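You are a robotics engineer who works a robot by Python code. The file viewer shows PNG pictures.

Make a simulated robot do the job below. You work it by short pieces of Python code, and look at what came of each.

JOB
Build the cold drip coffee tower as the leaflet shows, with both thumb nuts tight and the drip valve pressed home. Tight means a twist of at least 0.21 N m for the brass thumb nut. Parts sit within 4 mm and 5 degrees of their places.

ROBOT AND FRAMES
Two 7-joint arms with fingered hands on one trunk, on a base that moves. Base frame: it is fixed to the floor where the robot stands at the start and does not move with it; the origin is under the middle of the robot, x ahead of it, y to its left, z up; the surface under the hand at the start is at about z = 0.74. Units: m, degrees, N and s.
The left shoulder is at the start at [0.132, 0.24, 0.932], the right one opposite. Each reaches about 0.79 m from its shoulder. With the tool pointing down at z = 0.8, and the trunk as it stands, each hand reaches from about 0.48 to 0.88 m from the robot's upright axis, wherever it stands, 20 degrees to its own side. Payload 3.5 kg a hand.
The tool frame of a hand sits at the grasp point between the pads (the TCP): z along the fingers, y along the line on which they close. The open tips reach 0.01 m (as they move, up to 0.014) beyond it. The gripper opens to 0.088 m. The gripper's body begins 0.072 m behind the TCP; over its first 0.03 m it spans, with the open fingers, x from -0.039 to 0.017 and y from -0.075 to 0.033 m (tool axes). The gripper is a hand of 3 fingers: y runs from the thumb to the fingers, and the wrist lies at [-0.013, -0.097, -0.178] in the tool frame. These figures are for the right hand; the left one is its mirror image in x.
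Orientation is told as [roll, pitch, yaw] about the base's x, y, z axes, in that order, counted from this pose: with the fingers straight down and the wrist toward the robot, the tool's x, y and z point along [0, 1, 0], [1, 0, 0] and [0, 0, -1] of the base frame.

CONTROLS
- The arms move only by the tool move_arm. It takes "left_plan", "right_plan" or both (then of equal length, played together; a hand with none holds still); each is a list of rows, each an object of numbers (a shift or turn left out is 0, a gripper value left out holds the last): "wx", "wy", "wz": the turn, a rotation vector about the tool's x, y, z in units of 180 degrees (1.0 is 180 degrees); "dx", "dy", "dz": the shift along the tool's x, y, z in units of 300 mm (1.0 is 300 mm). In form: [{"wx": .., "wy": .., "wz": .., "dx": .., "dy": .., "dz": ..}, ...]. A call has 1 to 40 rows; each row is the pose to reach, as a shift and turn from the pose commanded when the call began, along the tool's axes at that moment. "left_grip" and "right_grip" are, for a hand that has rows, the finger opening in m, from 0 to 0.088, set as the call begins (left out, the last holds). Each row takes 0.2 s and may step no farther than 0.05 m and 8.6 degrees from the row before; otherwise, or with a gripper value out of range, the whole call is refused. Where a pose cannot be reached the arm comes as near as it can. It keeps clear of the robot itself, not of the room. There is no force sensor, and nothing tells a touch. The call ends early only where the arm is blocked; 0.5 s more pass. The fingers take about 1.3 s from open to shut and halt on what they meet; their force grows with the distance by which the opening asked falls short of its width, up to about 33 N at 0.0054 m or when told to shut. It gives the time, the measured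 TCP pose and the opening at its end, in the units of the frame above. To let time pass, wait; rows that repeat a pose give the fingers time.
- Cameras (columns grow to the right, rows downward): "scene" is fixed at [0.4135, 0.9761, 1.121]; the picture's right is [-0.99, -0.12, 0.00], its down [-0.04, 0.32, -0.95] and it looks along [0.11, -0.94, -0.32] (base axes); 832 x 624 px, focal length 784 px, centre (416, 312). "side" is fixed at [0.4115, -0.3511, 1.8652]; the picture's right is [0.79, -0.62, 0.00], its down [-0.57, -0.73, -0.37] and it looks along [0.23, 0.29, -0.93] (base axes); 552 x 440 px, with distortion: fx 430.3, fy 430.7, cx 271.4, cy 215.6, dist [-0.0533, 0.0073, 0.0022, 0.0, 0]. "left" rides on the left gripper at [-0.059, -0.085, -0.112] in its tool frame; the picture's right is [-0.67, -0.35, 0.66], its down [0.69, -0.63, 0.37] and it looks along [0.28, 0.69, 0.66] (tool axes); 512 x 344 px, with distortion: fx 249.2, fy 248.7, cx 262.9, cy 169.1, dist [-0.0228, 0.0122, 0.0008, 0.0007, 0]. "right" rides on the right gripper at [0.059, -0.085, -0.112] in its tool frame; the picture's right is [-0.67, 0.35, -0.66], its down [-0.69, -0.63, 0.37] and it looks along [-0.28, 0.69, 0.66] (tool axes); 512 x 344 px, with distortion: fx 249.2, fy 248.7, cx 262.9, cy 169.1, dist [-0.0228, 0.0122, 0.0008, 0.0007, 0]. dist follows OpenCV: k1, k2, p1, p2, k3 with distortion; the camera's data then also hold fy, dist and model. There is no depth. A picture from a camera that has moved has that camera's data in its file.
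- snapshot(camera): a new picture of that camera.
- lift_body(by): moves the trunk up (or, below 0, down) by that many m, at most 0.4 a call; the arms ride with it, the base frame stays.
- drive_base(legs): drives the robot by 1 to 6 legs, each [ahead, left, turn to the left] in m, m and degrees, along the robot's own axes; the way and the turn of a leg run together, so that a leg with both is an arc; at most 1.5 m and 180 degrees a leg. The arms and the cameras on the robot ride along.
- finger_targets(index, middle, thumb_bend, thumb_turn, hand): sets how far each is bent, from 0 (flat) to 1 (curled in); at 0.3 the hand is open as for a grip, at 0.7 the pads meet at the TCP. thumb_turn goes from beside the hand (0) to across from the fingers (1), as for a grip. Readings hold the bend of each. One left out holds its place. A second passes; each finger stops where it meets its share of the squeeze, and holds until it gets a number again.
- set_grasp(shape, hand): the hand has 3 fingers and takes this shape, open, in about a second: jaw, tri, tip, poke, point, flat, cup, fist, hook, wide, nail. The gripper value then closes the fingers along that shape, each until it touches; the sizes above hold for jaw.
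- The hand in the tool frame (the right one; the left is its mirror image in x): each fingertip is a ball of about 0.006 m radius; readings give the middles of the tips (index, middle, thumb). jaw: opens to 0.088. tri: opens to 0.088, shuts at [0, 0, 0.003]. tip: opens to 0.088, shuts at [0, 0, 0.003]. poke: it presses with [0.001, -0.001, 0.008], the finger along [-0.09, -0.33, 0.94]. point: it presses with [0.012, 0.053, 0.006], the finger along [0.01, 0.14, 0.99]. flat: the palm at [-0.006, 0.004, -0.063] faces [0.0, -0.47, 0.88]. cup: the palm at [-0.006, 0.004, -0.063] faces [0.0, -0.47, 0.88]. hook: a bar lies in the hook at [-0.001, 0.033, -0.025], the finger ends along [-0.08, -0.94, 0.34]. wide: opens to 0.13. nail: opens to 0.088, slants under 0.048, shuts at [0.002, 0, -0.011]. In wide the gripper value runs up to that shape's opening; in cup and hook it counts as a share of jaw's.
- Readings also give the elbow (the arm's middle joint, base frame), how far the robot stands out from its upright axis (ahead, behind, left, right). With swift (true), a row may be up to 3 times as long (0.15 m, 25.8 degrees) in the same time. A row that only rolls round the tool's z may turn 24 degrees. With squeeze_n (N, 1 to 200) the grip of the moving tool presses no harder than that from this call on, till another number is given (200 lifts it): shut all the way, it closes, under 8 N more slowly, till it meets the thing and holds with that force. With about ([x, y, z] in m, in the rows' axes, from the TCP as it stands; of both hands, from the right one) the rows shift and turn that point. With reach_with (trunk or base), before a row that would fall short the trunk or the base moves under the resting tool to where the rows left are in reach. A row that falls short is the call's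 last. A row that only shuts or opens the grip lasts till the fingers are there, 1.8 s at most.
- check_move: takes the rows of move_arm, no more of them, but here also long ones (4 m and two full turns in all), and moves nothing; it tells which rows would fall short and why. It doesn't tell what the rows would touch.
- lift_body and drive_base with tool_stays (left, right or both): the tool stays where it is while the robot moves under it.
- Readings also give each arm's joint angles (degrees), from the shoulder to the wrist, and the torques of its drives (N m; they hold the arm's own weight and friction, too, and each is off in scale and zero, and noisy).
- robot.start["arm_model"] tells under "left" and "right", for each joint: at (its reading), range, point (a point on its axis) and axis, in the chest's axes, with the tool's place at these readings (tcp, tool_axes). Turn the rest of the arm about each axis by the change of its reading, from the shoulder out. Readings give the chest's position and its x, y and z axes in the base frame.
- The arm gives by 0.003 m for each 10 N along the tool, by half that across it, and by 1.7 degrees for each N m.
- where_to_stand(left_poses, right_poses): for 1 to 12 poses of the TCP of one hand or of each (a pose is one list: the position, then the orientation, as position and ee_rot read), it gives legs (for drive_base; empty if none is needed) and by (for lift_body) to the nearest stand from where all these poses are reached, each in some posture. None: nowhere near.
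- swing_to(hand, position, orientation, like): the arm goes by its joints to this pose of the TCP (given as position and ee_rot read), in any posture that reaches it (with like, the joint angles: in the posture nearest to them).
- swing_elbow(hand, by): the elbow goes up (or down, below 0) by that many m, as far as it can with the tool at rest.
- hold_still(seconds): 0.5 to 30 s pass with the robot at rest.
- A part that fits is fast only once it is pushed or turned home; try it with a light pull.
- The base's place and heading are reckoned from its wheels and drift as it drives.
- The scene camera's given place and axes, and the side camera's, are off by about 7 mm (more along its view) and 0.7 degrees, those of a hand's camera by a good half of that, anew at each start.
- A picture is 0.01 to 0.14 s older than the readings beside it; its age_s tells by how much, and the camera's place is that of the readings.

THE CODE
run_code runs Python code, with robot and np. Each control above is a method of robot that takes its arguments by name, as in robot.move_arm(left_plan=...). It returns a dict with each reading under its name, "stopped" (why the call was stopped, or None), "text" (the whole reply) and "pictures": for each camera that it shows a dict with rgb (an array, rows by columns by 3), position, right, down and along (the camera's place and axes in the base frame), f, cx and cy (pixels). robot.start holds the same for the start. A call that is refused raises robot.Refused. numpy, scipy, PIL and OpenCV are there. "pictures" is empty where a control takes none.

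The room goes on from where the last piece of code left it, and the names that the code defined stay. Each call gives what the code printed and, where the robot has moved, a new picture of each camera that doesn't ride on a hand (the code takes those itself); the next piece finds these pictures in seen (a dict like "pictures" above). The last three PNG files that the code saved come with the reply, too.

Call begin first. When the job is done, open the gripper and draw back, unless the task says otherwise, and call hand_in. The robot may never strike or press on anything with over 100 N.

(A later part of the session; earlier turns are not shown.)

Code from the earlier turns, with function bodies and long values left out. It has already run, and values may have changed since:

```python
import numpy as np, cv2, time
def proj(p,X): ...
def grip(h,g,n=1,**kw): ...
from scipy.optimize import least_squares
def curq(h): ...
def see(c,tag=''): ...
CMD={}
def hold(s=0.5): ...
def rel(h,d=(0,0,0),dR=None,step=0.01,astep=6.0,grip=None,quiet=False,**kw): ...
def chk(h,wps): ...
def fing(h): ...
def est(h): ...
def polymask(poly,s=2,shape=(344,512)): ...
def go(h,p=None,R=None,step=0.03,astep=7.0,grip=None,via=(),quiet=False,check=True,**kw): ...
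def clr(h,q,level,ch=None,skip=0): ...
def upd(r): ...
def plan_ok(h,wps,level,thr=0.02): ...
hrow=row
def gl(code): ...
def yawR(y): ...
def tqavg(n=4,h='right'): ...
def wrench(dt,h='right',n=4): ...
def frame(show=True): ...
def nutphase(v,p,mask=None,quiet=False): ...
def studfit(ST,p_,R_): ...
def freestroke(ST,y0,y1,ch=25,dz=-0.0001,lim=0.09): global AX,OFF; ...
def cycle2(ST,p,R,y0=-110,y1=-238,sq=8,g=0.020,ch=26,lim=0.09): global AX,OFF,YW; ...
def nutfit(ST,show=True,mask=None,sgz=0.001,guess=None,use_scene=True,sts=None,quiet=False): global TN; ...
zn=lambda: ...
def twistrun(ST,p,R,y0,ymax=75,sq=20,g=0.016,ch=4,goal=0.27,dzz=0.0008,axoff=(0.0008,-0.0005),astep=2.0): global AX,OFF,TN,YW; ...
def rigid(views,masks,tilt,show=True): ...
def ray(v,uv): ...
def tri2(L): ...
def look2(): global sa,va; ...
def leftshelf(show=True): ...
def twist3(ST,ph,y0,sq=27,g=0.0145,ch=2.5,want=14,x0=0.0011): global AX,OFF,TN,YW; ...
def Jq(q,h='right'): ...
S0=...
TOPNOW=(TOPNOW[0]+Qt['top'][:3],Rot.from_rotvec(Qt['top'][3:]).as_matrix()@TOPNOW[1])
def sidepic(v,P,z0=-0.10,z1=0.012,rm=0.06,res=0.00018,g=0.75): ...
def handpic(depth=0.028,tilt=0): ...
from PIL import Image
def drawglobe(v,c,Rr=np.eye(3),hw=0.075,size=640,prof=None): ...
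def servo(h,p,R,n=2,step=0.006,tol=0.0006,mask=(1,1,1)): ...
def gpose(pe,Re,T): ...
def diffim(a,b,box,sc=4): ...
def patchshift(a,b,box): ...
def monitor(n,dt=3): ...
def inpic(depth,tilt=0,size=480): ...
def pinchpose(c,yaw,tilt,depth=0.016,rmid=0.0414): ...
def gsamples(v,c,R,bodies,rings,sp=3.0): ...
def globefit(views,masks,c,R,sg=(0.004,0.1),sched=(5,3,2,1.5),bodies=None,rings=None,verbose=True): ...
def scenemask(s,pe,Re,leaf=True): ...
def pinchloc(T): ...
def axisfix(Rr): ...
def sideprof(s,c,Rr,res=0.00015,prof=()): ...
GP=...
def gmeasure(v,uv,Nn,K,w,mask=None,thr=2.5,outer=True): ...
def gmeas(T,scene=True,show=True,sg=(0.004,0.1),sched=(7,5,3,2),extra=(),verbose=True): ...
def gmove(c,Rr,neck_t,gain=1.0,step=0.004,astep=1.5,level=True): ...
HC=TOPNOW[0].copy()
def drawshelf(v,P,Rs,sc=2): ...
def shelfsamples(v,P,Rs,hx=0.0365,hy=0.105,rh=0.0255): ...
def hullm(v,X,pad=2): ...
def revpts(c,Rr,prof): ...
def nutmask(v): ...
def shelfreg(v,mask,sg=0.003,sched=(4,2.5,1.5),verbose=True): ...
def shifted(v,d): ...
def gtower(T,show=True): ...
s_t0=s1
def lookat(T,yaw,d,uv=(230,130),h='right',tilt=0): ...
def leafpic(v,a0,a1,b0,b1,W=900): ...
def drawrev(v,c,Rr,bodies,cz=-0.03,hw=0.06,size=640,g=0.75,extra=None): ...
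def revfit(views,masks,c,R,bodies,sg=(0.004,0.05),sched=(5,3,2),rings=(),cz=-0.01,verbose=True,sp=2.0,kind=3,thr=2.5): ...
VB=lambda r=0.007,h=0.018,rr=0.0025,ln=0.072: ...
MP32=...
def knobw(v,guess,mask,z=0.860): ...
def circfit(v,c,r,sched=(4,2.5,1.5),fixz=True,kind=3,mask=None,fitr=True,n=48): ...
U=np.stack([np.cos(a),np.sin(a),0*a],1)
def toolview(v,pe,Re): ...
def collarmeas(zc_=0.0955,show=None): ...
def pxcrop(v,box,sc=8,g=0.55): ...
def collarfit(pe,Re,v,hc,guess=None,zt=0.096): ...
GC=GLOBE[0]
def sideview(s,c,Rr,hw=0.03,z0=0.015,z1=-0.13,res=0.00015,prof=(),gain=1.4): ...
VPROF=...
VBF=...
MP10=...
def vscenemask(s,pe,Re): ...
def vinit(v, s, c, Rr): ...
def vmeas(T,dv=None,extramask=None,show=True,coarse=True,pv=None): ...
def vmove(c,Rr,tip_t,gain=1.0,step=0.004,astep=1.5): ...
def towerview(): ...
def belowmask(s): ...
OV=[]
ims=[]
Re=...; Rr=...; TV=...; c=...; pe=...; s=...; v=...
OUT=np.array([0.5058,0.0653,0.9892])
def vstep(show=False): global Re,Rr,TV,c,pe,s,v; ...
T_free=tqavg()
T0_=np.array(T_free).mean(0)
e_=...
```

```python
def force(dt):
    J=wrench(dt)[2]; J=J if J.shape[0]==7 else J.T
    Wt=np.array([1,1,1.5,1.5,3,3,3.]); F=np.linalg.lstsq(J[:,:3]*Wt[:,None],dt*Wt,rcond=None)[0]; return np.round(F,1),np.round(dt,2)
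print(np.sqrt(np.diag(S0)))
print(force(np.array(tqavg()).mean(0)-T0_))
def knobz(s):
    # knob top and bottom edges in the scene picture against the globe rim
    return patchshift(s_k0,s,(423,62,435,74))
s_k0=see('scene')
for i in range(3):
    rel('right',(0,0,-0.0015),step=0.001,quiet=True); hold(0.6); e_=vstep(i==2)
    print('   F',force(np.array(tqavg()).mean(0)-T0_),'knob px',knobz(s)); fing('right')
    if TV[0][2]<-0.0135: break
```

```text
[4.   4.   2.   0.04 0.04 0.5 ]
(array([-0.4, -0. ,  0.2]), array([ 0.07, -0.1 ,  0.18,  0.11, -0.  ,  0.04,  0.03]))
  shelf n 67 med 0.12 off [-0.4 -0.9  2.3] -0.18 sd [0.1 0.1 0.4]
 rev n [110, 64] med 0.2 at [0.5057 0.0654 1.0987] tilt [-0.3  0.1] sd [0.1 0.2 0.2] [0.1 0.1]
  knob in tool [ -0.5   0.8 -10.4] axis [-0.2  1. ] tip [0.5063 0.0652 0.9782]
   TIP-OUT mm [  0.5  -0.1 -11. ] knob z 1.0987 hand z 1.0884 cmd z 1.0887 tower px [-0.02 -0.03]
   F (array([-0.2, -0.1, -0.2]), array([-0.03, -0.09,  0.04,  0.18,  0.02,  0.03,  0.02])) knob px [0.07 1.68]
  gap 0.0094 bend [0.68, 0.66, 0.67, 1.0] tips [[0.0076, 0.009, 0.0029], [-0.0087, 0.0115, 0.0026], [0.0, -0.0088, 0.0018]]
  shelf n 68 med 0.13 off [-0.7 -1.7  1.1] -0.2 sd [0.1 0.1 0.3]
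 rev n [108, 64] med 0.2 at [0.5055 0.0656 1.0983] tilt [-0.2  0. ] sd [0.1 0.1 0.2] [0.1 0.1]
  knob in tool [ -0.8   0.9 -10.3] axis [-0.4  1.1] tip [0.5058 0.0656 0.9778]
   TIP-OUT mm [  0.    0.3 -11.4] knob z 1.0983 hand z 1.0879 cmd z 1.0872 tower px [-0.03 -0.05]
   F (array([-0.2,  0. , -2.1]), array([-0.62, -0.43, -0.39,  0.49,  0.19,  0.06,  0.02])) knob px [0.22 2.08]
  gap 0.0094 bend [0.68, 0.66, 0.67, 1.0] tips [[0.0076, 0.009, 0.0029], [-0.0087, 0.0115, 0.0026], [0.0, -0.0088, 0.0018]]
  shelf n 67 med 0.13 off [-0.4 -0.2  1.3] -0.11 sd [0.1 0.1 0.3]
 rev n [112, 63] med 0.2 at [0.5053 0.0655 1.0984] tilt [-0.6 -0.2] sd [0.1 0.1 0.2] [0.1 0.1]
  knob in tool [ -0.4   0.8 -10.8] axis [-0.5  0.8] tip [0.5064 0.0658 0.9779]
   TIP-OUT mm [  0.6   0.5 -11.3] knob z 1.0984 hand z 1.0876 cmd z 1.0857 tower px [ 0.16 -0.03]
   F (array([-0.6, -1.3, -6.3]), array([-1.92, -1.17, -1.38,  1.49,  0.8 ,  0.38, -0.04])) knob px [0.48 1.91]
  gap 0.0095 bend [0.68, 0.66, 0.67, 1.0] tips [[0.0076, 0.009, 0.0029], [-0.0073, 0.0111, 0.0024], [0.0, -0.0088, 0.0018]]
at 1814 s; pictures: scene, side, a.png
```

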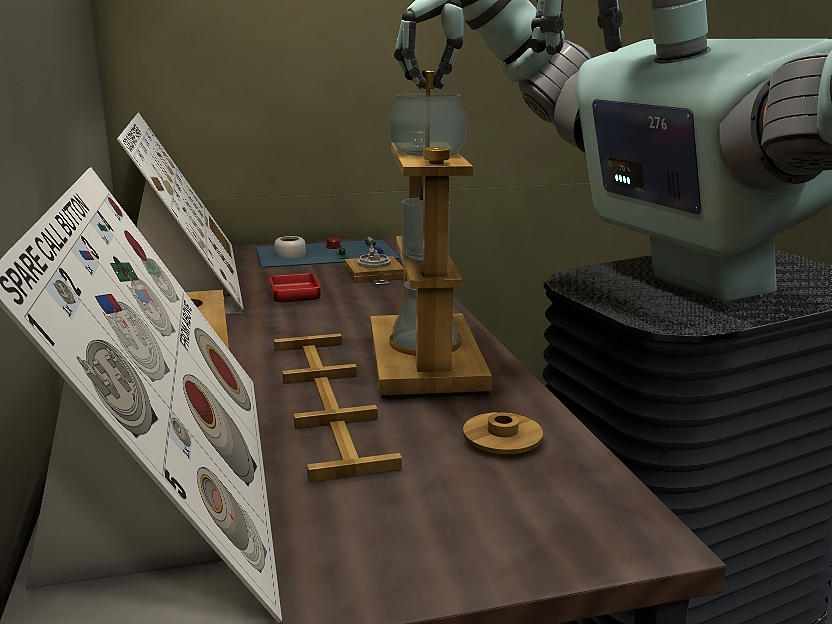

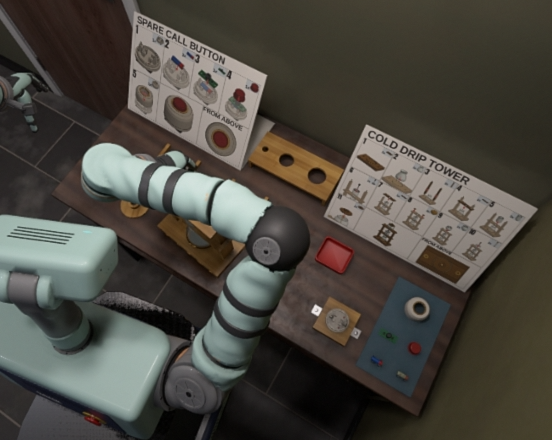

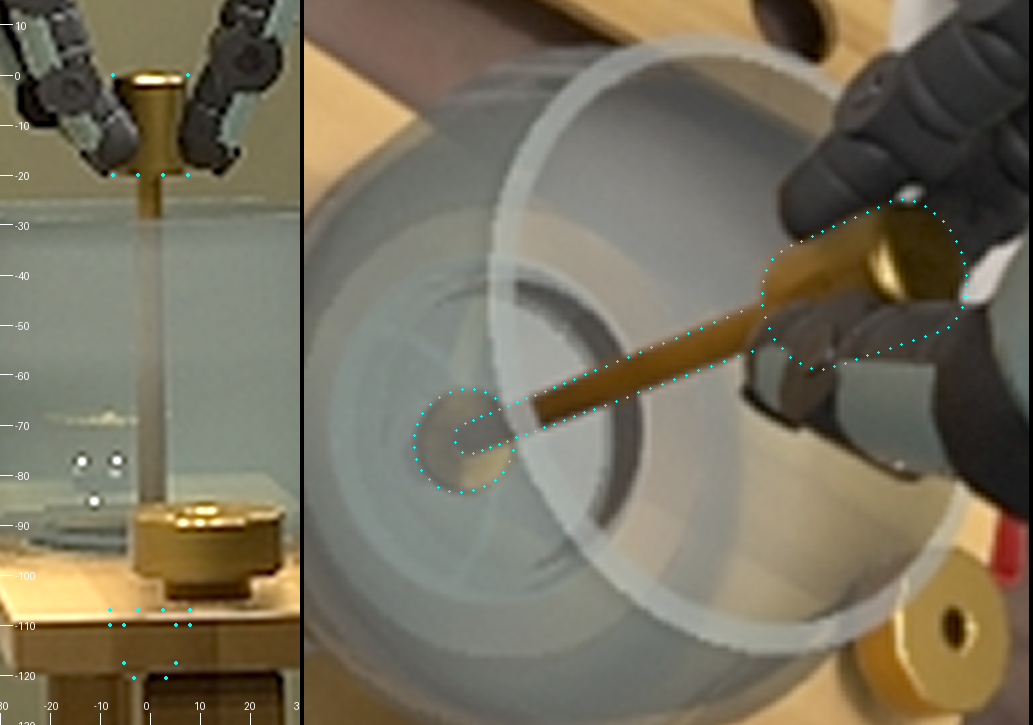

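```python
for i in range(4):
    rel('right',(0.0001,0.0002,-0.001),step=0.001,quiet=True); hold(0.6); e_=vstep(True)
    F_,dt_=force(np.array(tqavg()).mean(0)-T0_)
    print('   F',F_,dt_,'knob px',knobz(s)); fing('right')
    if TV[0][2]<-0.013 or abs(F_[0])>2.5: break
```

```text
shelf n 67 med 0.15 off [-0.2 -0.1  1.2] -0.12 sd [0.1 0.1 0.3]
 rev n [110, 61] med 0.2 at [0.505  0.066  1.0977] tilt [-0.8  0.2] sd [0.1 0.2 0.2] [0.1 0.1]
  knob in tool [ -0.1   0.4 -10. ] axis [-0.1  0.6] tip [0.5066 0.0656 0.9772]
   TIP-OUT mm [  0.8   0.3 -12. ] knob z 1.0977 hand z 1.0877 cmd z 1.0847 tower px [-0.03 -0.02]
   F [-0.2 -0.1 -6.5] [-2.06 -1.16 -1.34  1.4   0.61  0.18 -0.01] knob px [0.1  1.94]
  gap 0.0095 bend [0.68, 0.66, 0.67, 1.0] tips [[0.0076, 0.009, 0.0029], [-0.0073, 0.0111, 0.0024], [0.0, -0.0088, 0.0018]]
  shelf n 68 med 0.15 off [-0.2 -0.2  1.1] -0.13 sd [0.1 0.1 0.3]
 rev n [109, 58] med 0.19 at [0.505  0.0657 1.0969] tilt [-1.   0.2] sd [0.1 0.2 0.2] [0.1 0.1]
  knob in tool [-0.3  0.3 -9.4] axis [-0.   0.4] tip [0.5072 0.0653 0.9764]
   TIP-OUT mm [  1.4  -0.  -12.8] knob z 1.0969 hand z 1.0874 cmd z 1.0837 tower px [-0.02 -0.03]
   F [ 0.2 -1.2 -8.1] [-2.67 -1.3  -1.89  1.76  0.82  0.4  -0.06] knob px [0.11 1.92]
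  gap 0.0101 bend [0.68, 0.66, 0.67, 1.0] tips [[0.0066, 0.0081, 0.0018], [-0.0082, 0.01, 0.0025], [0.0, -0.0088, 0.0018]]
  shelf n 67 med 0.16 off [-0.4 -1.4  1.7] -0.26 sd [0.1 0.1 0.4]
 rev n [109, 61] med 0.19 at [0.5054 0.0654 1.0968] tilt [-0.8  0. ] sd [0.1 0.2 0.2] [0.1 0.1]
  knob in tool [ -1.2   1.  -10.1] axis [-0.1  0.6] tip [0.5071 0.0653 0.9764]
   TIP-OUT mm [  1.3   0.  -12.8] knob z 1.0968 hand z 1.0867 cmd z 1.0827 tower px [-0.02 -0.04]
   F [  0.6  -0.4 -11. ] [-3.65 -1.8  -2.55  2.08  0.97  0.34 -0.05] knob px [0.13 1.93]
  gap 0.0097 bend [0.68, 0.66, 0.67, 1.0] tips [[0.0073, 0.0088, 0.0022], [-0.0082, 0.01, 0.0025], [0.0, -0.0088, 0.0018]]
  shelf n 68 med 0.16 off [-0.3 -1.3  1.7] -0.26 sd [0.1 0.1 0.4]
 rev n [111, 55] med 0.2 at [0.5051 0.0656 1.0969] tilt [-0.9  0.2] sd [0.1 0.2 0.2] [0.1 0.1]
  knob in tool [ -0.8   0.8 -10.1] axis [0.  0.5] tip [0.5071 0.0653 0.9764]
   TIP-OUT mm [  1.3   0.  -12.8] knob z 1.0969 hand z 1.0868 cmd z 1.0817 tower px [-0.07 -0.05]
   F [  0.5  -0.2 -11. ] [-3.62 -1.85 -2.51  2.13  0.96  0.31 -0.06] knob px [-0.08  1.94]
  gap 0.0097 bend [0.68, 0.66, 0.67, 1.0] tips [[0.0073, 0.0088, 0.0022], [-0.0082, 0.01, 0.0025], [0.0, -0.0088, 0.0018]]
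at 1826 s; pictures: scene, side, a.png
```

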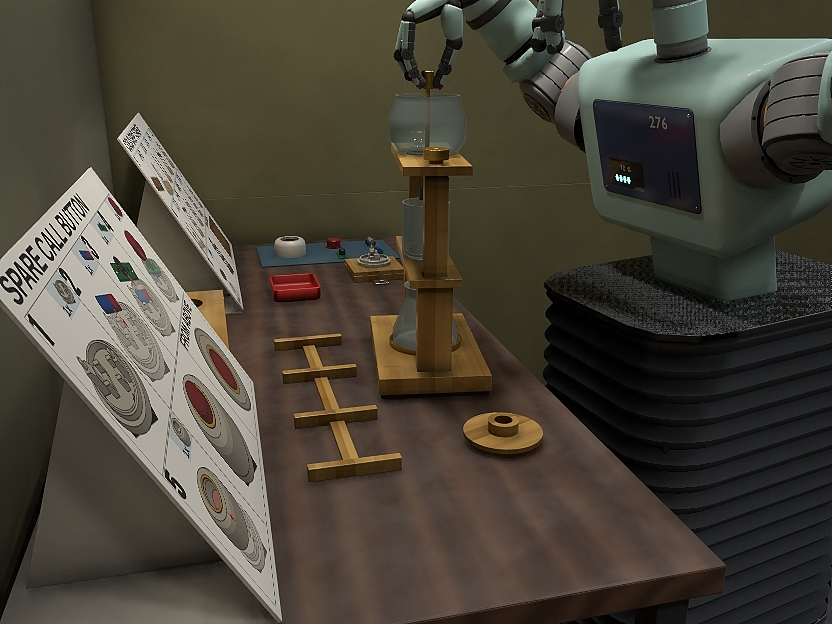

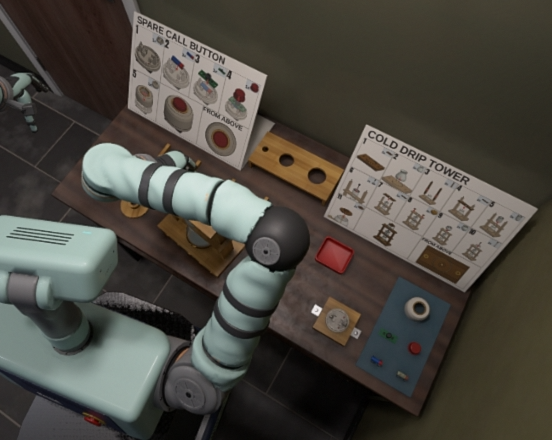

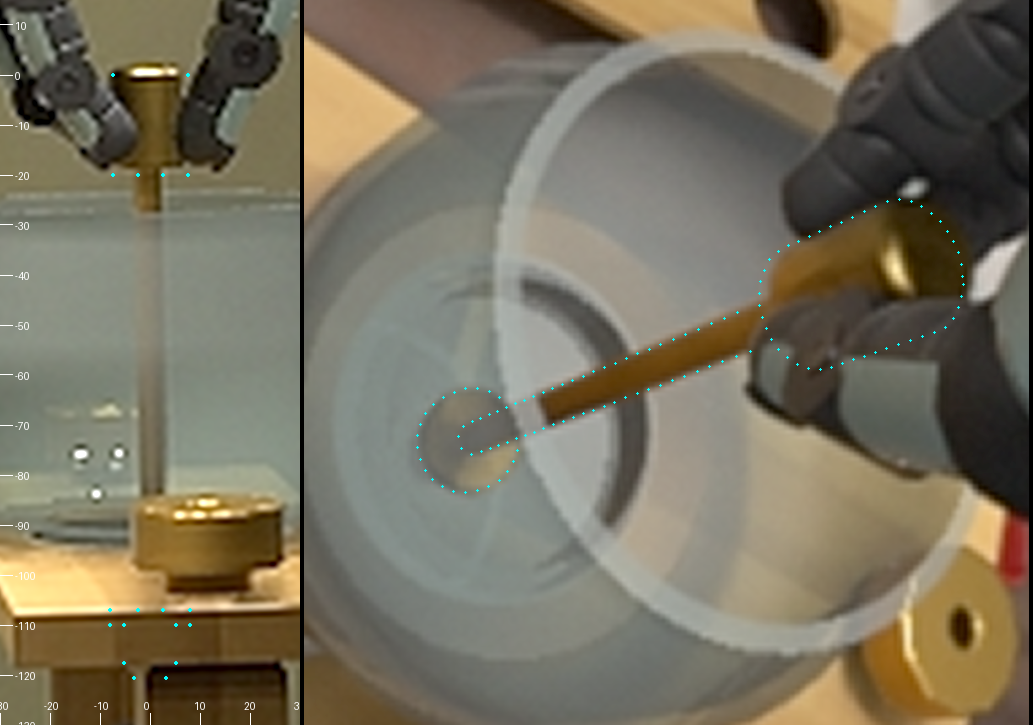

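```python
s_g0=see('scene')
def marks(s):
    return 'knob',patchshift(s_g0,s,(423,65,436,76)),'globeL',patchshift(s_g0,s,(386,90,412,145)),'tower',patchshift(s_t0,s,(404,163,476,182))
for dz in (0.003,0.002,0.0015,0.0015,0.0015):
    rel('right',(0,0,dz),step=0.001,quiet=True); hold(0.6); s=see('scene'); mk=marks(s)
    print(round(CMD['right'][0][2],4),*mk,'F',force(np.array(tqavg()).mean(0)-T0_)[0])
    if mk[1][1]<-1.4: break
hrow([pxcrop(s_g0,(380,55,480,185),7,g=0.7),pxcrop(s,(380,55,480,185),7,g=0.7)],'a.png')
```

```text
1.0847 knob [-0.15 -0.05] globeL [-0.12  0.02] tower [-0.2  -0.03] F [ 0.5  0.4 -4.7]
1.0867 knob [-0.23 -0.04] globeL [-0.2  0. ] tower [-0.19 -0.03] F [ 0.2  0.5 -1.7]
1.0882 knob [-0.8  -0.09] globeL [-0.65  0.02] tower [-0.37 -0.03] F [0.1 0.1 0.6]
1.0897 knob [-0.91 -1.13] globeL [-0.3  -0.51] tower [-0.09 -0.03] F [-0.2 -0.2  1.6]
1.0912 knob [-0.52 -2.11] globeL [-0.17 -1.16] tower [-0.11 -0.01] F [-0.3 -0.   1.8]
at 1843 s; pictures: scene, side, a.png
```

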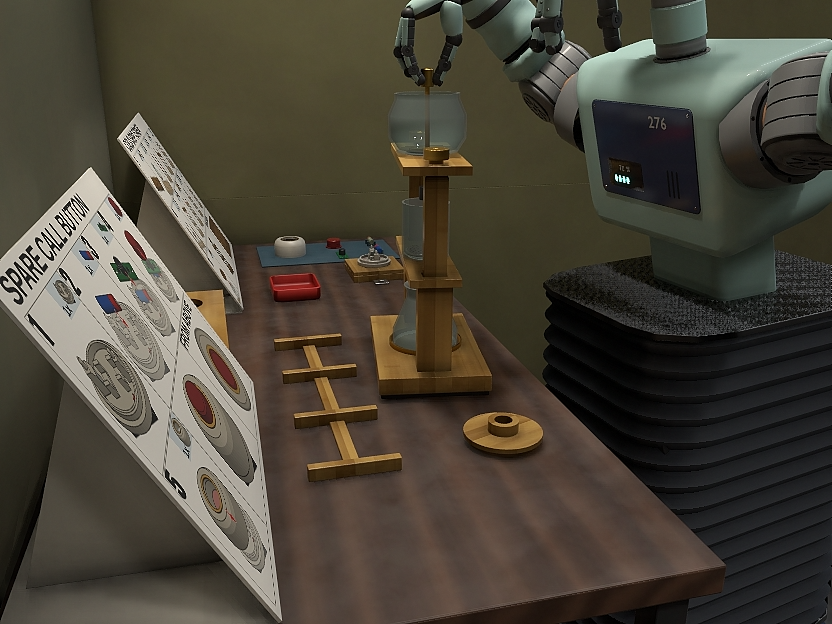

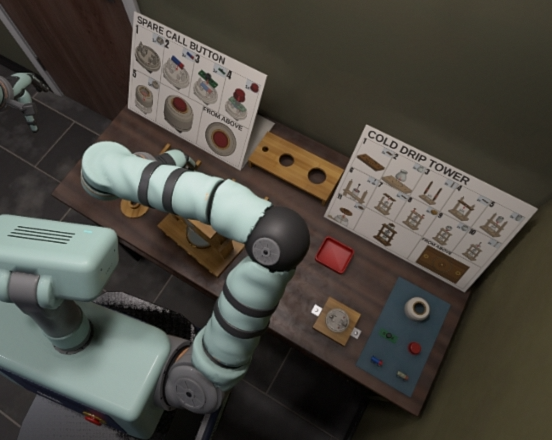

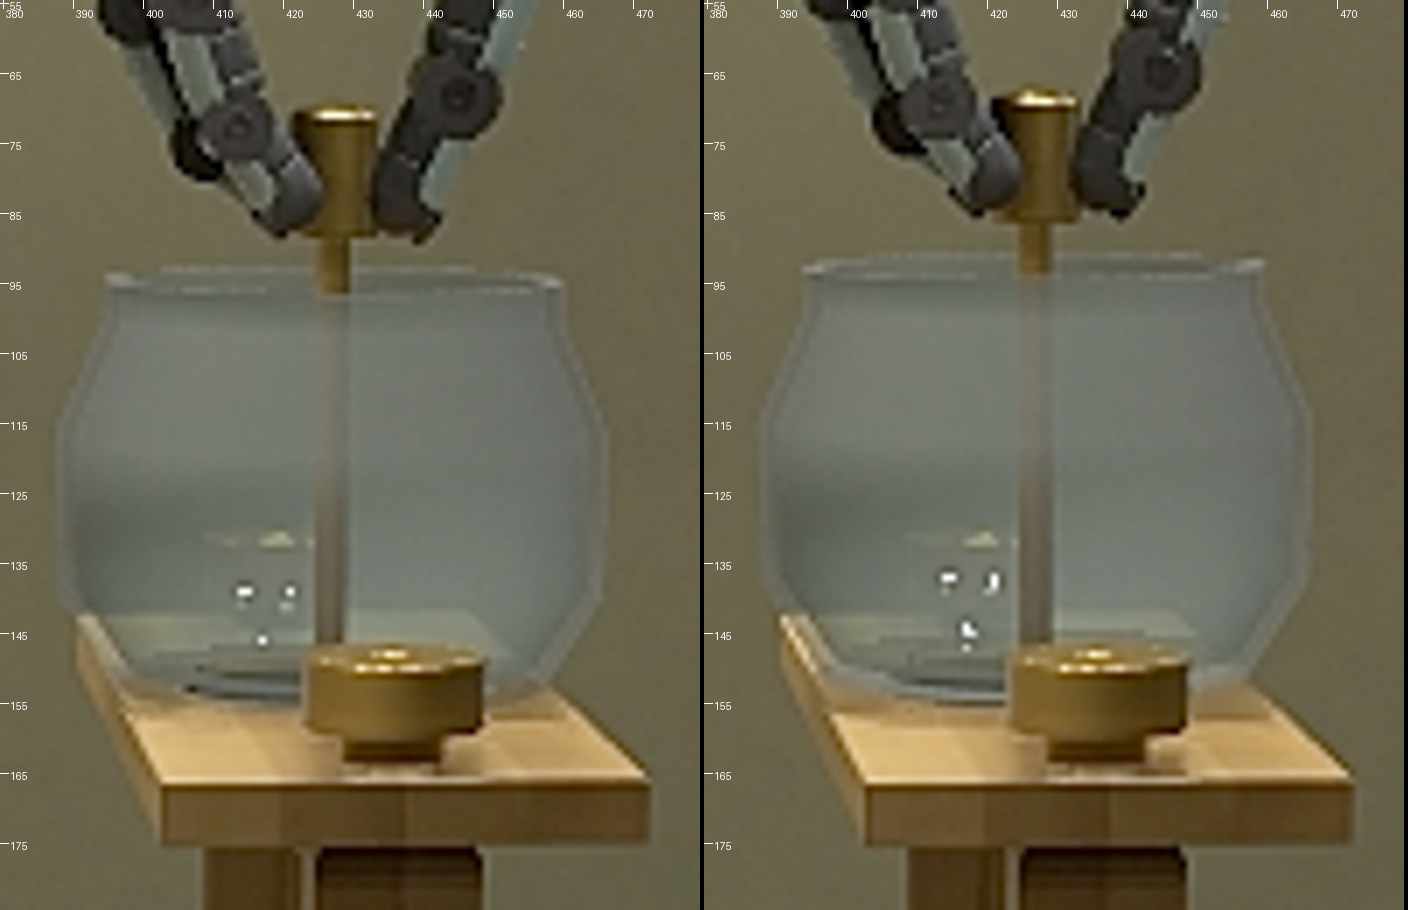

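```python
for dz in (-0.002,-0.002,-0.0015):
    rel('right',(0,0.0002,dz),step=0.001,quiet=True); hold(0.6); s=see('scene'); mk=marks(s); F_=force(np.array(tqavg(2)).mean(0)-T0_)[0]
    print(round(CMD['right'][0][2],4),*mk,'F',F_)
    if F_[2]<-2: break
rel('right',(0,0,0.0005),step=0.001,quiet=True)
grip('right',0.020,n=4,squeeze_n=8); grip('right',0.036,n=3); hold(0.5); s=see('scene'); print(*marks(s))
rel('right',(0,0,0.04),step=0.006,quiet=True); hold(0.6); s=see('scene'); print(*marks(s))
pe,Re,v=est('right'); dv=shelfreg(v,MP32|hullm(v,revpts(GC,np.eye(3),GP[:4]),2)); v2,s2=shifted(v,dv),shifted(s,np.array([0.0002,0.0001,0]))
cg,Rg_,D=globefit([v2,s2],[MP32,belowmask(s2)],GC,np.eye(3),sched=(4,3,2))
cv_,Rv_,D=revfit([v2,s2],[MP32,belowmask(s2)],np.array([cg[0],cg[1],1.0985]),np.eye(3),VBF,sg=(0.002,0.02),sched=(3,2,1.5),cz=-0.012,sp=1.5,thr=2)
print('knob-rim',(cv_-cg)*1e3,'globe-seat',(cg-HC-[0,0,0.0675])*1e3)
hrow([sideview(s2,cv_,Rv_,hw=0.055,prof=VPROF,res=0.0002),drawrev(v2,cv_,Rv_,VBF,cz=-0.06,hw=0.06,size=725)],'a.png')
```

```text
1.0892 knob [-0.64 -1.25] globeL [-0.17 -0.54] tower [-0.07 -0.03] F [-0.2 -0.1  1.7]
1.0872 knob [-0.5  -0.12] globeL [-0.47  0.  ] tower [-0.13 -0.01] F [ 0.1  0.3 -0.9]
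1.0857 knob [-0.26 -0.01] globeL [-0.31  0.01] tower [-0.11 -0.02] F [-0.3 -0.3 -3.1]
knob [-0.35  0.05] globeL [-0.06  0.07] tower [-0.12 -0.02]
knob [-0.77 -0.09] globeL [-0.33 -0.01] tower [-0.05 -0.  ]
  shelf n 64 med 0.16 off [-0.4 -0.8 -0.2] -0.14 sd [0.1 0.1 0.4]
 globe n [220, 58] med 0.4 rim [0.5065 0.0658 1.0727] axis tilt xy deg [ 0.3 -0.4] sd [0.1 0.1 0.1] [0.1 0.1]
 rev n [140, 91] med 0.17 at [0.5065 0.0655 1.0987] tilt [-0.  -0.4] sd [0.1 0.1 0.1] [0.1 0.1]
knob-rim [-0.0427 -0.3179 25.9987] globe-seat [ 1.191  -0.4067 -0.6157]
at 1856 s; pictures: scene, side, a.png
```

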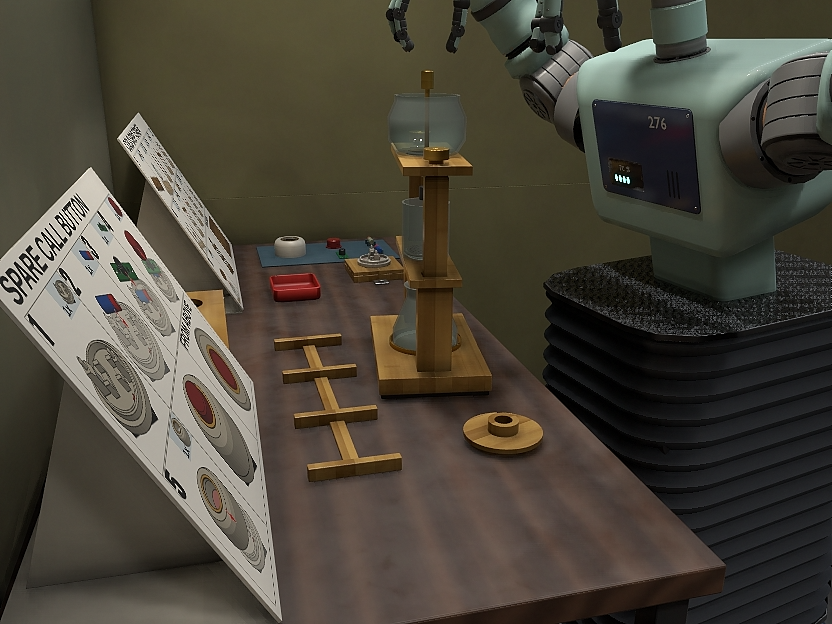

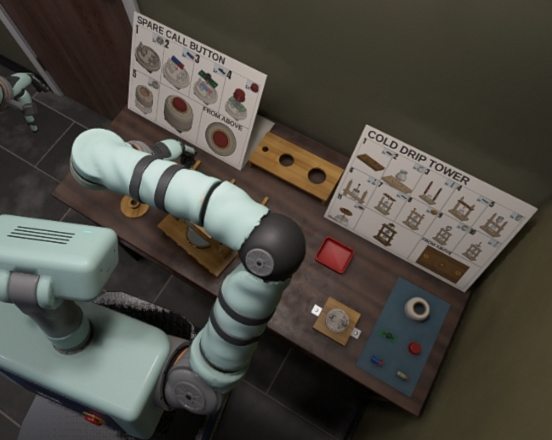

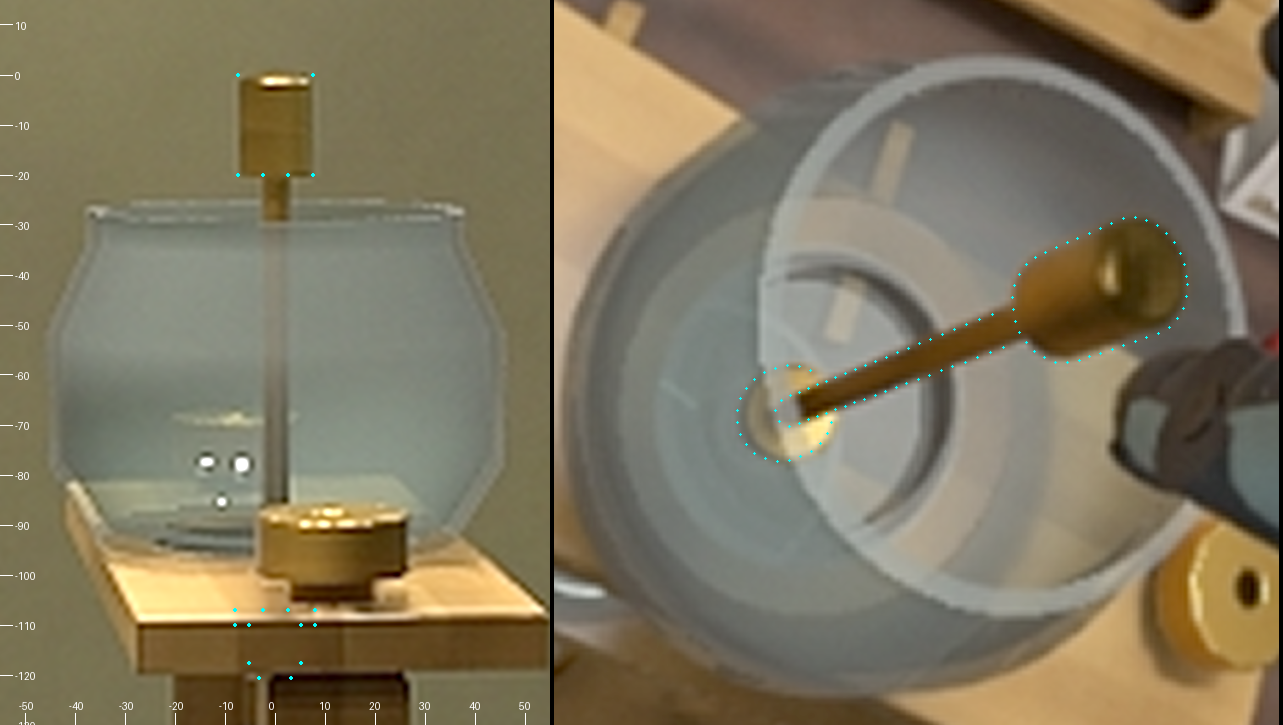

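```python
KNOB=cv_.copy(); GC=cg.copy()
wps=[(np.array([0.52,0.03,1.17]),yawR(2)),(np.array([0.60,-0.14,1.15]),yawR(0)),(np.array([0.62,-0.25,1.05]),yawR(0))]
print(chk('right',wps).split('\n')[0]); plan_ok('right',wps,3)
go('right',*wps[-1],via=wps[:-1])
LID=np.array([0.405,0.271,0.762])
print(curq('left'))
s=see('scene'); d=see('side')
hrow([pxcrop(s,(455,400,555,465),9,g=0.8)],'a.png')
for y1,y2 in ((55,20),(40,10),(25,0),(10,-10),(55,40),(70,30)):
    wps=[(LID+[0,0,0.15],yawR(y1)),(LID,yawR(y1)),(LID+[0,0,0.38],yawR((y1+y2)/2)),(KNOB+[0,0,0.04],yawR(y2)),(KNOB+[0,0,-0.01],yawR(y2))]
    print(y1,y2,chk('left',wps).split('\n')[0][:200]); plan_ok('left',wps[:4],3)
```

```text
every row is in reach
  planned clearance tower/leaflets [0.043 0.292] [ 167.  123. -112.  141. -144.  135. -155.]
[ 121.8   91.4  -60.6  117.2 -139.   133.3 -156.1]
55 20 every row is in reach
  planned clearance tower/leaflets [0.018 0.186] [ 161.   48.  -97.  103.  -95.   84. -129.]
40 10 left hand would fall short: row 2 (row 2: joint 3, 5 at its end (1 is at the shoulder); short by 0.021 m and 1.0 degrees; another posture of the arm reaches the last pose; with reach_with the robot lo
  planned clearance tower/leaflets [0.034 0.175] [ 161.   50.  -99.  105.  -89.   76. -137.]
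25 0 left hand would fall short: row 2 (row 2: joint 5 at its end (1 is at the shoulder); short by 0.034 m and 0.0 degrees; another posture of the arm reaches the last pose; with reach_with the robot looks
  planned clearance tower/leaflets [0.034 0.175] [ 145.   52.  -79.  105. -102.   87. -147.]
10 -10 left hand would fall short: row 3 (row 3: joint 7 at its end (1 is at the shoulder); short by 0.044 m and 1.0 degrees; another posture of the arm reaches the last pose; with reach_with the robot looks
  planned clearance tower/leaflets [0.03  0.178] [ 148.   54.  -86.  105.  -90.   75. -157.]
55 40 every row is in reach
  planned clearance tower/leaflets [0.018 0.186] [ 163.   41.  -98.   99. -100.   98. -118.]
70 30 every row is in reach
  planned clearance tower/leaflets [-0.011  0.195] [ 152.   45.  -85.  101. -110.  103. -126.]
at 1860 s; pictures: scene, side, a.png
```

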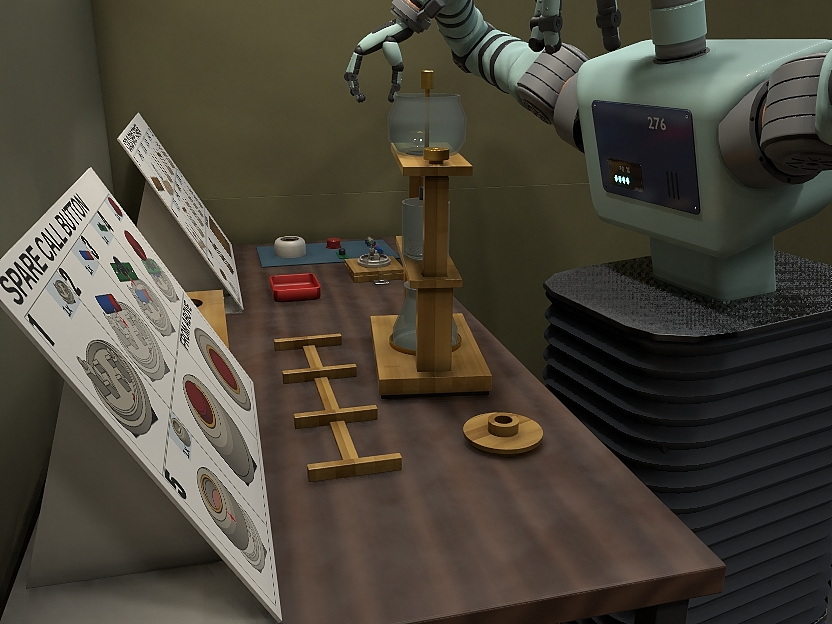

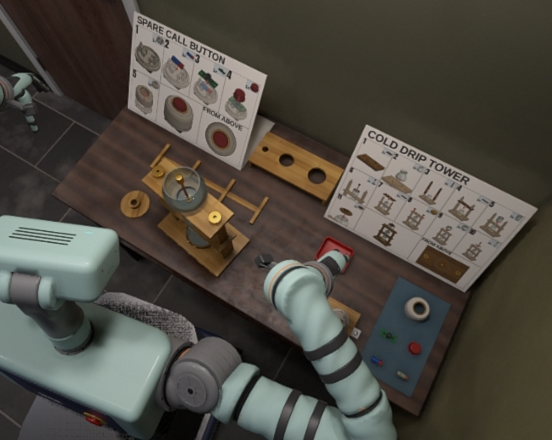

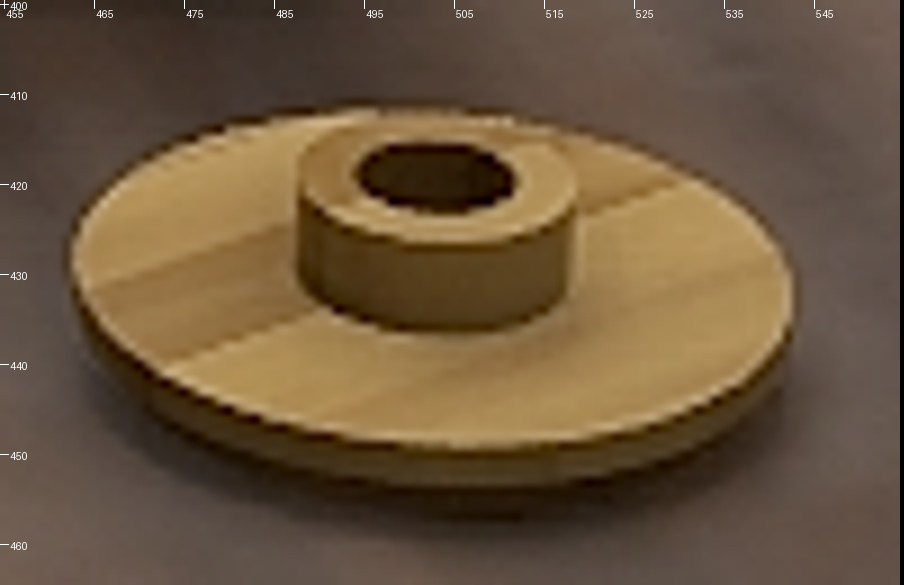

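```python
for y1 in (44,47,50,53):
    wps=[(LID+[-0.01,0.06,0.2],yawR(y1+3)),(LID+[-0.005,0.04,0.06],yawR(y1)),(LID+[0,0,0.02],yawR(y1)),(LID,yawR(y1))]
    print(y1,chk('left',wps).split('\n')[0][:200]); plan_ok('left',wps,3)
for y2 in (10,20,30):
    wps=[(np.array([0.42,0.26,1.16]),yawR(40)),(KNOB+[0,0,0.05],yawR(y2)),(KNOB+[0,0,-0.012],yawR(y2))]
    print(y2,chk('left',wps).split('\n')[0][:200]); plan_ok('left',wps,2)
```

```text
44 left hand would fall short: row 4 (row 4: joint 3, 5 at its end (1 is at the shoulder); short by 0.008 m and 0.0 degrees; another posture of the arm reaches the last pose; with reach_with the robot lo
  planned clearance tower/leaflets [0.041 0.178] [ 131.   47. -144.  133. -161.   64.  -52.]
47 every row is in reach
  planned clearance tower/leaflets [0.038 0.18 ] [ 131.   46. -144.  133. -161.   66.  -49.]
50 every row is in reach
  planned clearance tower/leaflets [0.036 0.183] [ 131.   45. -144.  133. -161.   68.  -46.]
53 every row is in reach
  planned clearance tower/leaflets [0.031 0.185] [ 125.   51. -137.  133. -161.   76.  -54.]
10 every row is in reach
  planned clearance tower/leaflets [0.059 0.303] [ 121.   41.  -55.  111. -139.  119. -146.]
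20 every row is in reach
  planned clearance tower/leaflets [0.059 0.302] [ 124.   40.  -58.  110. -142.  126. -140.]
30 every row is in reach
  planned clearance tower/leaflets [0.058 0.302] [ 127.   38.  -61.  108. -145.  132. -134.]
at 1860 s; pictures: scene, side
```

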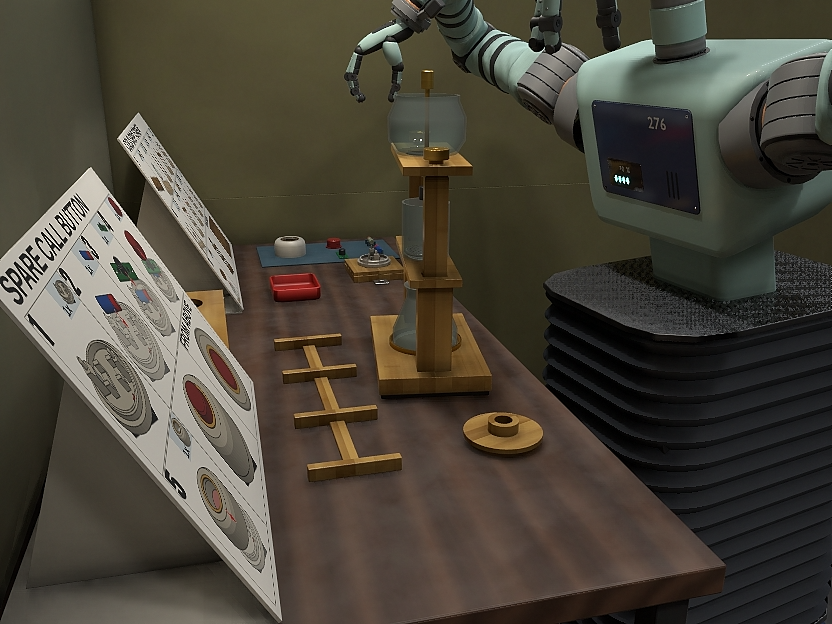

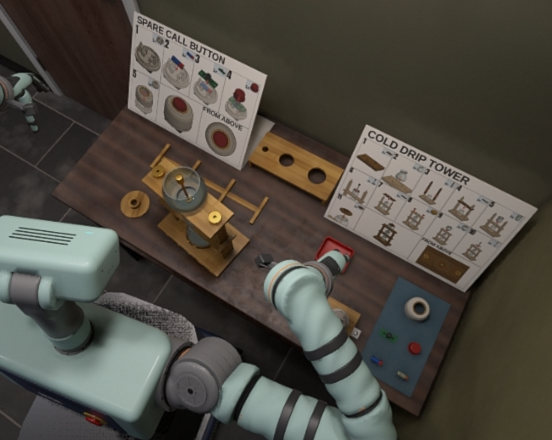

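```python
upd(robot.set_grasp(shape='tri',hand='left')); grip('left',0.05,n=3)
RL=yawR(52)
wps=[(LID+[-0.01,0.07,0.2],yawR(55)),(LID+[-0.005,0.045,0.08],RL)]
go('left',*wps[1],via=wps[:1],step=0.02); hold(0.5); pe,Re,l1=est('left'); print(curq('left'),clr('left',curq('left'),3))
wps=[(LID+[0,0.0,0.035],RL),(LID,RL)]
print(chk('left',wps).split('\n')[0][:200]); plan_ok('left',wps,3)
go('left',*wps[0],step=0.01); hold(0.5); pe,Re,l2=est('left'); s=see('scene'); print(curq('left'),clr('left',curq('left'),3),pe)
Image.fromarray(l1['rgb']).resize((1024,688),Image.LANCZOS).save('a.png'); Image.fromarray(l2['rgb']).resize((1024,688),Image.LANCZOS).save('b.png')
```

```text
[  83.6   79.   -71.7  137.9 -163.9  106.1 -111.1] (np.float64(0.05067297234900092), np.float64(0.20367606574870084))
every row is in reach
  planned clearance tower/leaflets [0.033 0.184] [ 128.   49. -140.  133. -161.   73.  -51.]
[ 108.9   66.  -110.3  137.8 -164.7   95.1  -81.7] (np.float64(0.046776005185887426), np.float64(0.19687190450744496)) [0.4055 0.2699 0.7986]
at 1870 s; pictures: scene, side, a.png, b.png
```

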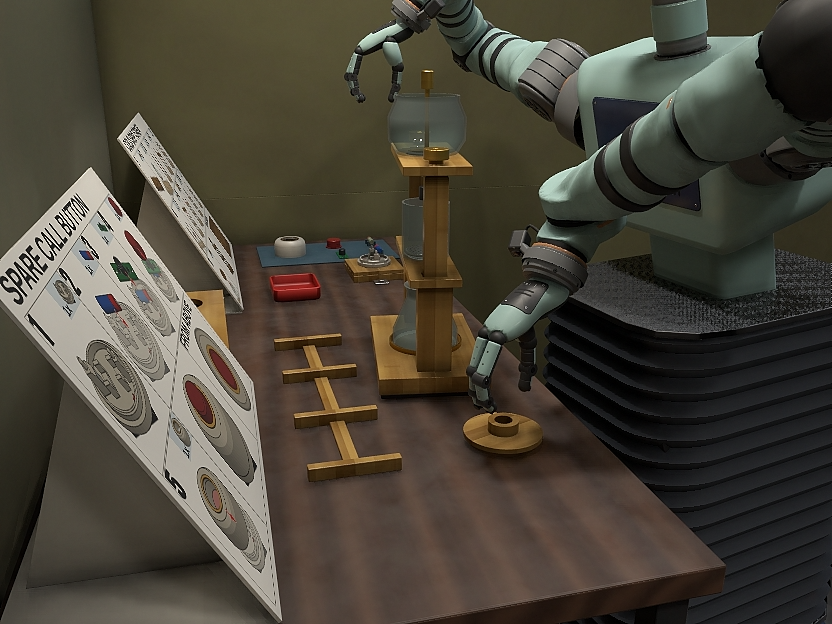

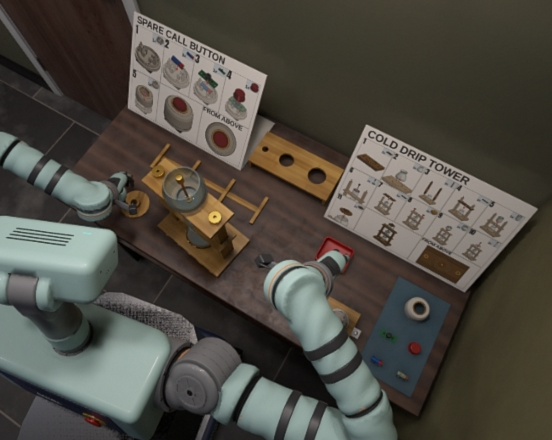

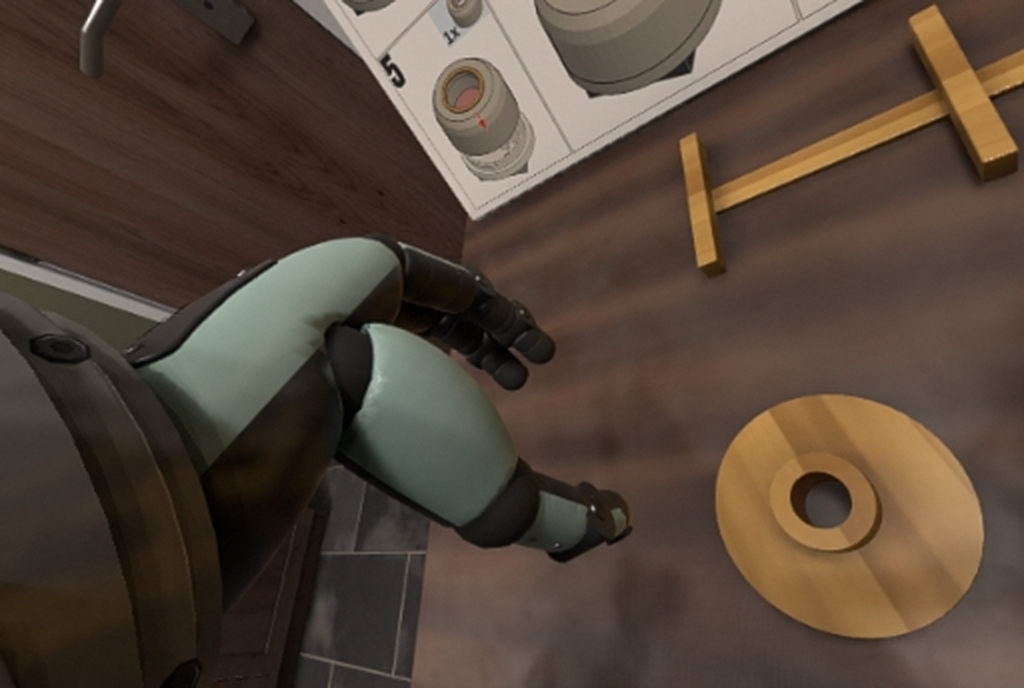

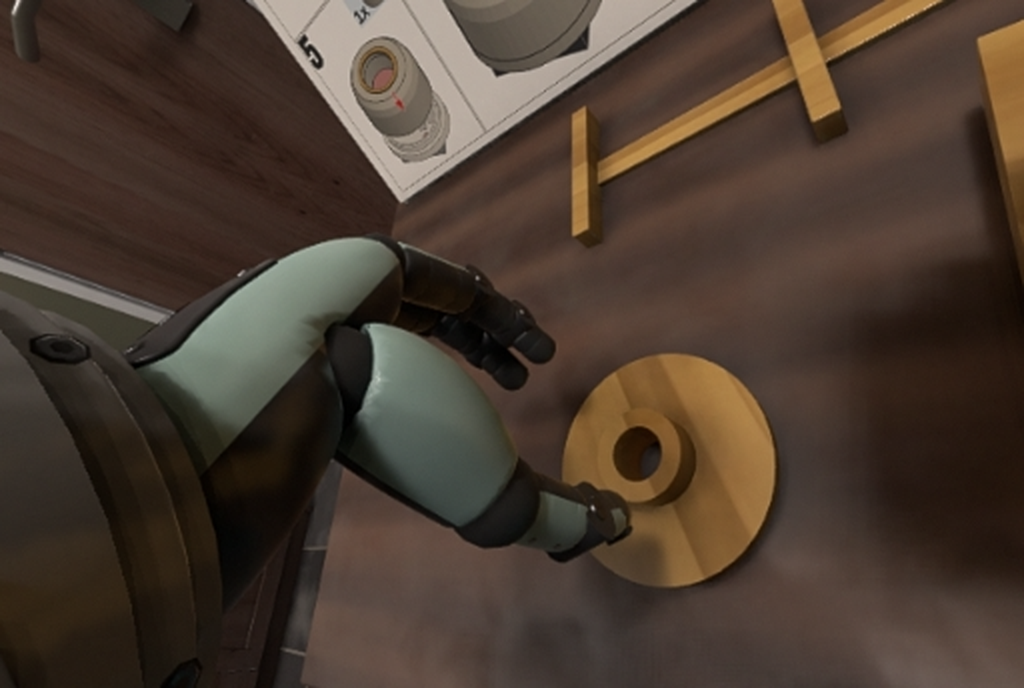

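```python
ML50=polymask([(0,280),(230,255),(340,228),(420,238),(490,268),(565,335),(555,368),(532,395),(520,430),(545,468),(610,478),(640,505),(635,545),(565,570),(460,552),(0,688)])
def circ3(views,masks,c,r,kind=3,sched=(5,3,2,1.5),n=60):
    x=np.r_[c,r]; x0=x.copy(); a=np.linspace(0,2*np.pi,n,endpoint=False); U_=np.stack([np.cos(a),np.sin(a),0*a],1)
    for w in sched:
        D=[]
        for v,m in zip(views,masks):
            uv=proj(v,x[:3]+x[3]*U_); tg=np.roll(uv,-1,0)-np.roll(uv,1,0); tg/=np.linalg.norm(tg,axis=1)[:,None]; Nn=np.stack([tg[:,1],-tg[:,0]],1); Nn*=np.sign(((uv-uv.mean(0))*Nn).sum(1))[:,None]
            o=gmeasure(v,uv,Nn,np.full(n,kind),w,m); ok=~np.isnan(o); D.append((v,U_[ok],Nn[ok],uv[ok]+o[ok,None]*Nn[ok]))
        def f(x):
            r_=np.concatenate([((proj(v,x[:3]+x[3]*u_)-q)*Nn).sum(1)/0.4 for v,u_,Nn,q in D]); k=max(1,w/1.5)
            return np.r_[np.sign(r_)*k*np.sqrt(np.log1p((r_/k)**2)),(x-x0)/0.005]
        rs=least_squares(f,x,x_scale=1e-3); x=rs.x
    return np.round(x,4),round(np.median(np.abs(rs.fun))*0.4,2),[len(d[1]) for d in D]
s=seen_s=see('scene')
print('disc',circ3([l1,l2,s],[ML50,ML50,None],np.array([0.405,0.271,0.751]),0.040,kind=-1))
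print('hole',circ3([l1,l2,s],[ML50,ML50,None],np.array([0.405,0.271,0.762]),0.0089,kind=1))
print('boss',circ3([l1,l2,s],[ML50,ML50,None],np.array([0.405,0.271,0.762]),0.0155,kind=3,sched=(3,2,1.5)))
LB_=[[(0.0155,0.011),(0.0155,0)],[(0.040,0),(0.040,-0.005)],[(0.034,-0.005),(0.034,-0.010)]]
c=np.array([0.405,0.271,0.751])
hrow([drawrev(x,c,np.eye(3),LB_,cz=0,hw=0.05,extra=c+[0,0,0.011]+0.0089*U) for x in (l1,l2,s)],'a.png')
```

```text
disc (array([0.4056, 0.2605, 0.7503, 0.0407]), np.float64(0.37), [49, 49, 57])
Traceback (most recent call last):
  File "code263", line 16, in <module>
    print('hole',circ3([l1,l2,s],[ML50,ML50,None],np.array([0.405,0.271,0.762]),0.0089,kind=1))
                 ~~~~~^^^^^^^^^^^^^^^^^^^^^^^^^^^^^^^^^^^^^^^^^^^^^^^^^^^^^^^^^^^^^^^^^^^^^^^^
  File "code263", line 12, in circ3
    rs=least_squares(f,x,x_scale=1e-3); x=rs.x
  File "code263", line 10, in f
    r_=np.concatenate([((proj(v,x[:3]+x[3]*u_)-q)*Nn).sum(1)/0.4 for v,u_,Nn,q in D]); k=max(1,w/1.5)
                         ~~~~^^^^^^^^^^^^^^^^^
AttributeError: 'NoneType' object has no attribute 'reshape'
at 1870 s; pictures: none, as the robot has not moved
```

```python
V3=[l1,l2,s]; M3=[ML50,ML50,None]
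d_=circ3(V3,M3,np.array([0.4056,0.2605,0.7503]),0.040,kind=-1); print('disc',d_); c=d_[0][:3]
print('hole',circ3(V3,M3,c+[0,0,0.011],0.0089,kind=1))
print('boss',circ3(V3,M3,c+[0,0,0.011],0.0155,kind=3,sched=(3,2,1.5)))
for w_,m_ in zip(V3,M3): print(circfit(w_,c,0.040,kind=-1,mask=m_),circfit(w_,c+[0,0,0.011],0.0089,kind=1,mask=m_))
LB_=[[(0.0155,0.011),(0.0155,0)],[(0.040,0),(0.040,-0.005)],[(0.034,-0.005),(0.034,-0.010)]]
hrow([drawrev(x,c,np.eye(3),LB_,cz=0,hw=0.05,extra=c+[0,0,0.011]+0.0089*U) for x in V3],'a.png')
```

```text
disc (array([0.4052, 0.26  , 0.75  , 0.041 ]), np.float64(0.14), [60, 38, 56])
hole (array([0.4051, 0.2599, 0.7619, 0.0093]), np.float64(0.16), [60, 36, 60])
boss (array([0.4051, 0.2599, 0.762 , 0.016 ]), np.float64(0.16), [60, 33, 58])
(array([0.4051, 0.2599, 0.75  , 0.0409]), np.float64(0.06), 48) (array([0.4052, 0.2601, 0.761 , 0.0094]), np.float64(0.04), 48)
(array([0.406 , 0.2612, 0.75  , 0.0411]), np.float64(0.07), 40) (array([0.4061, 0.2618, 0.761 , 0.0095]), np.float64(0.06), 43)
(array([0.405 , 0.2601, 0.75  , 0.041 ]), np.float64(0.08), 44) (array([0.405 , 0.2582, 0.761 , 0.009 ]), np.float64(0.1), 48)
at 1870 s; pictures: a.png
```

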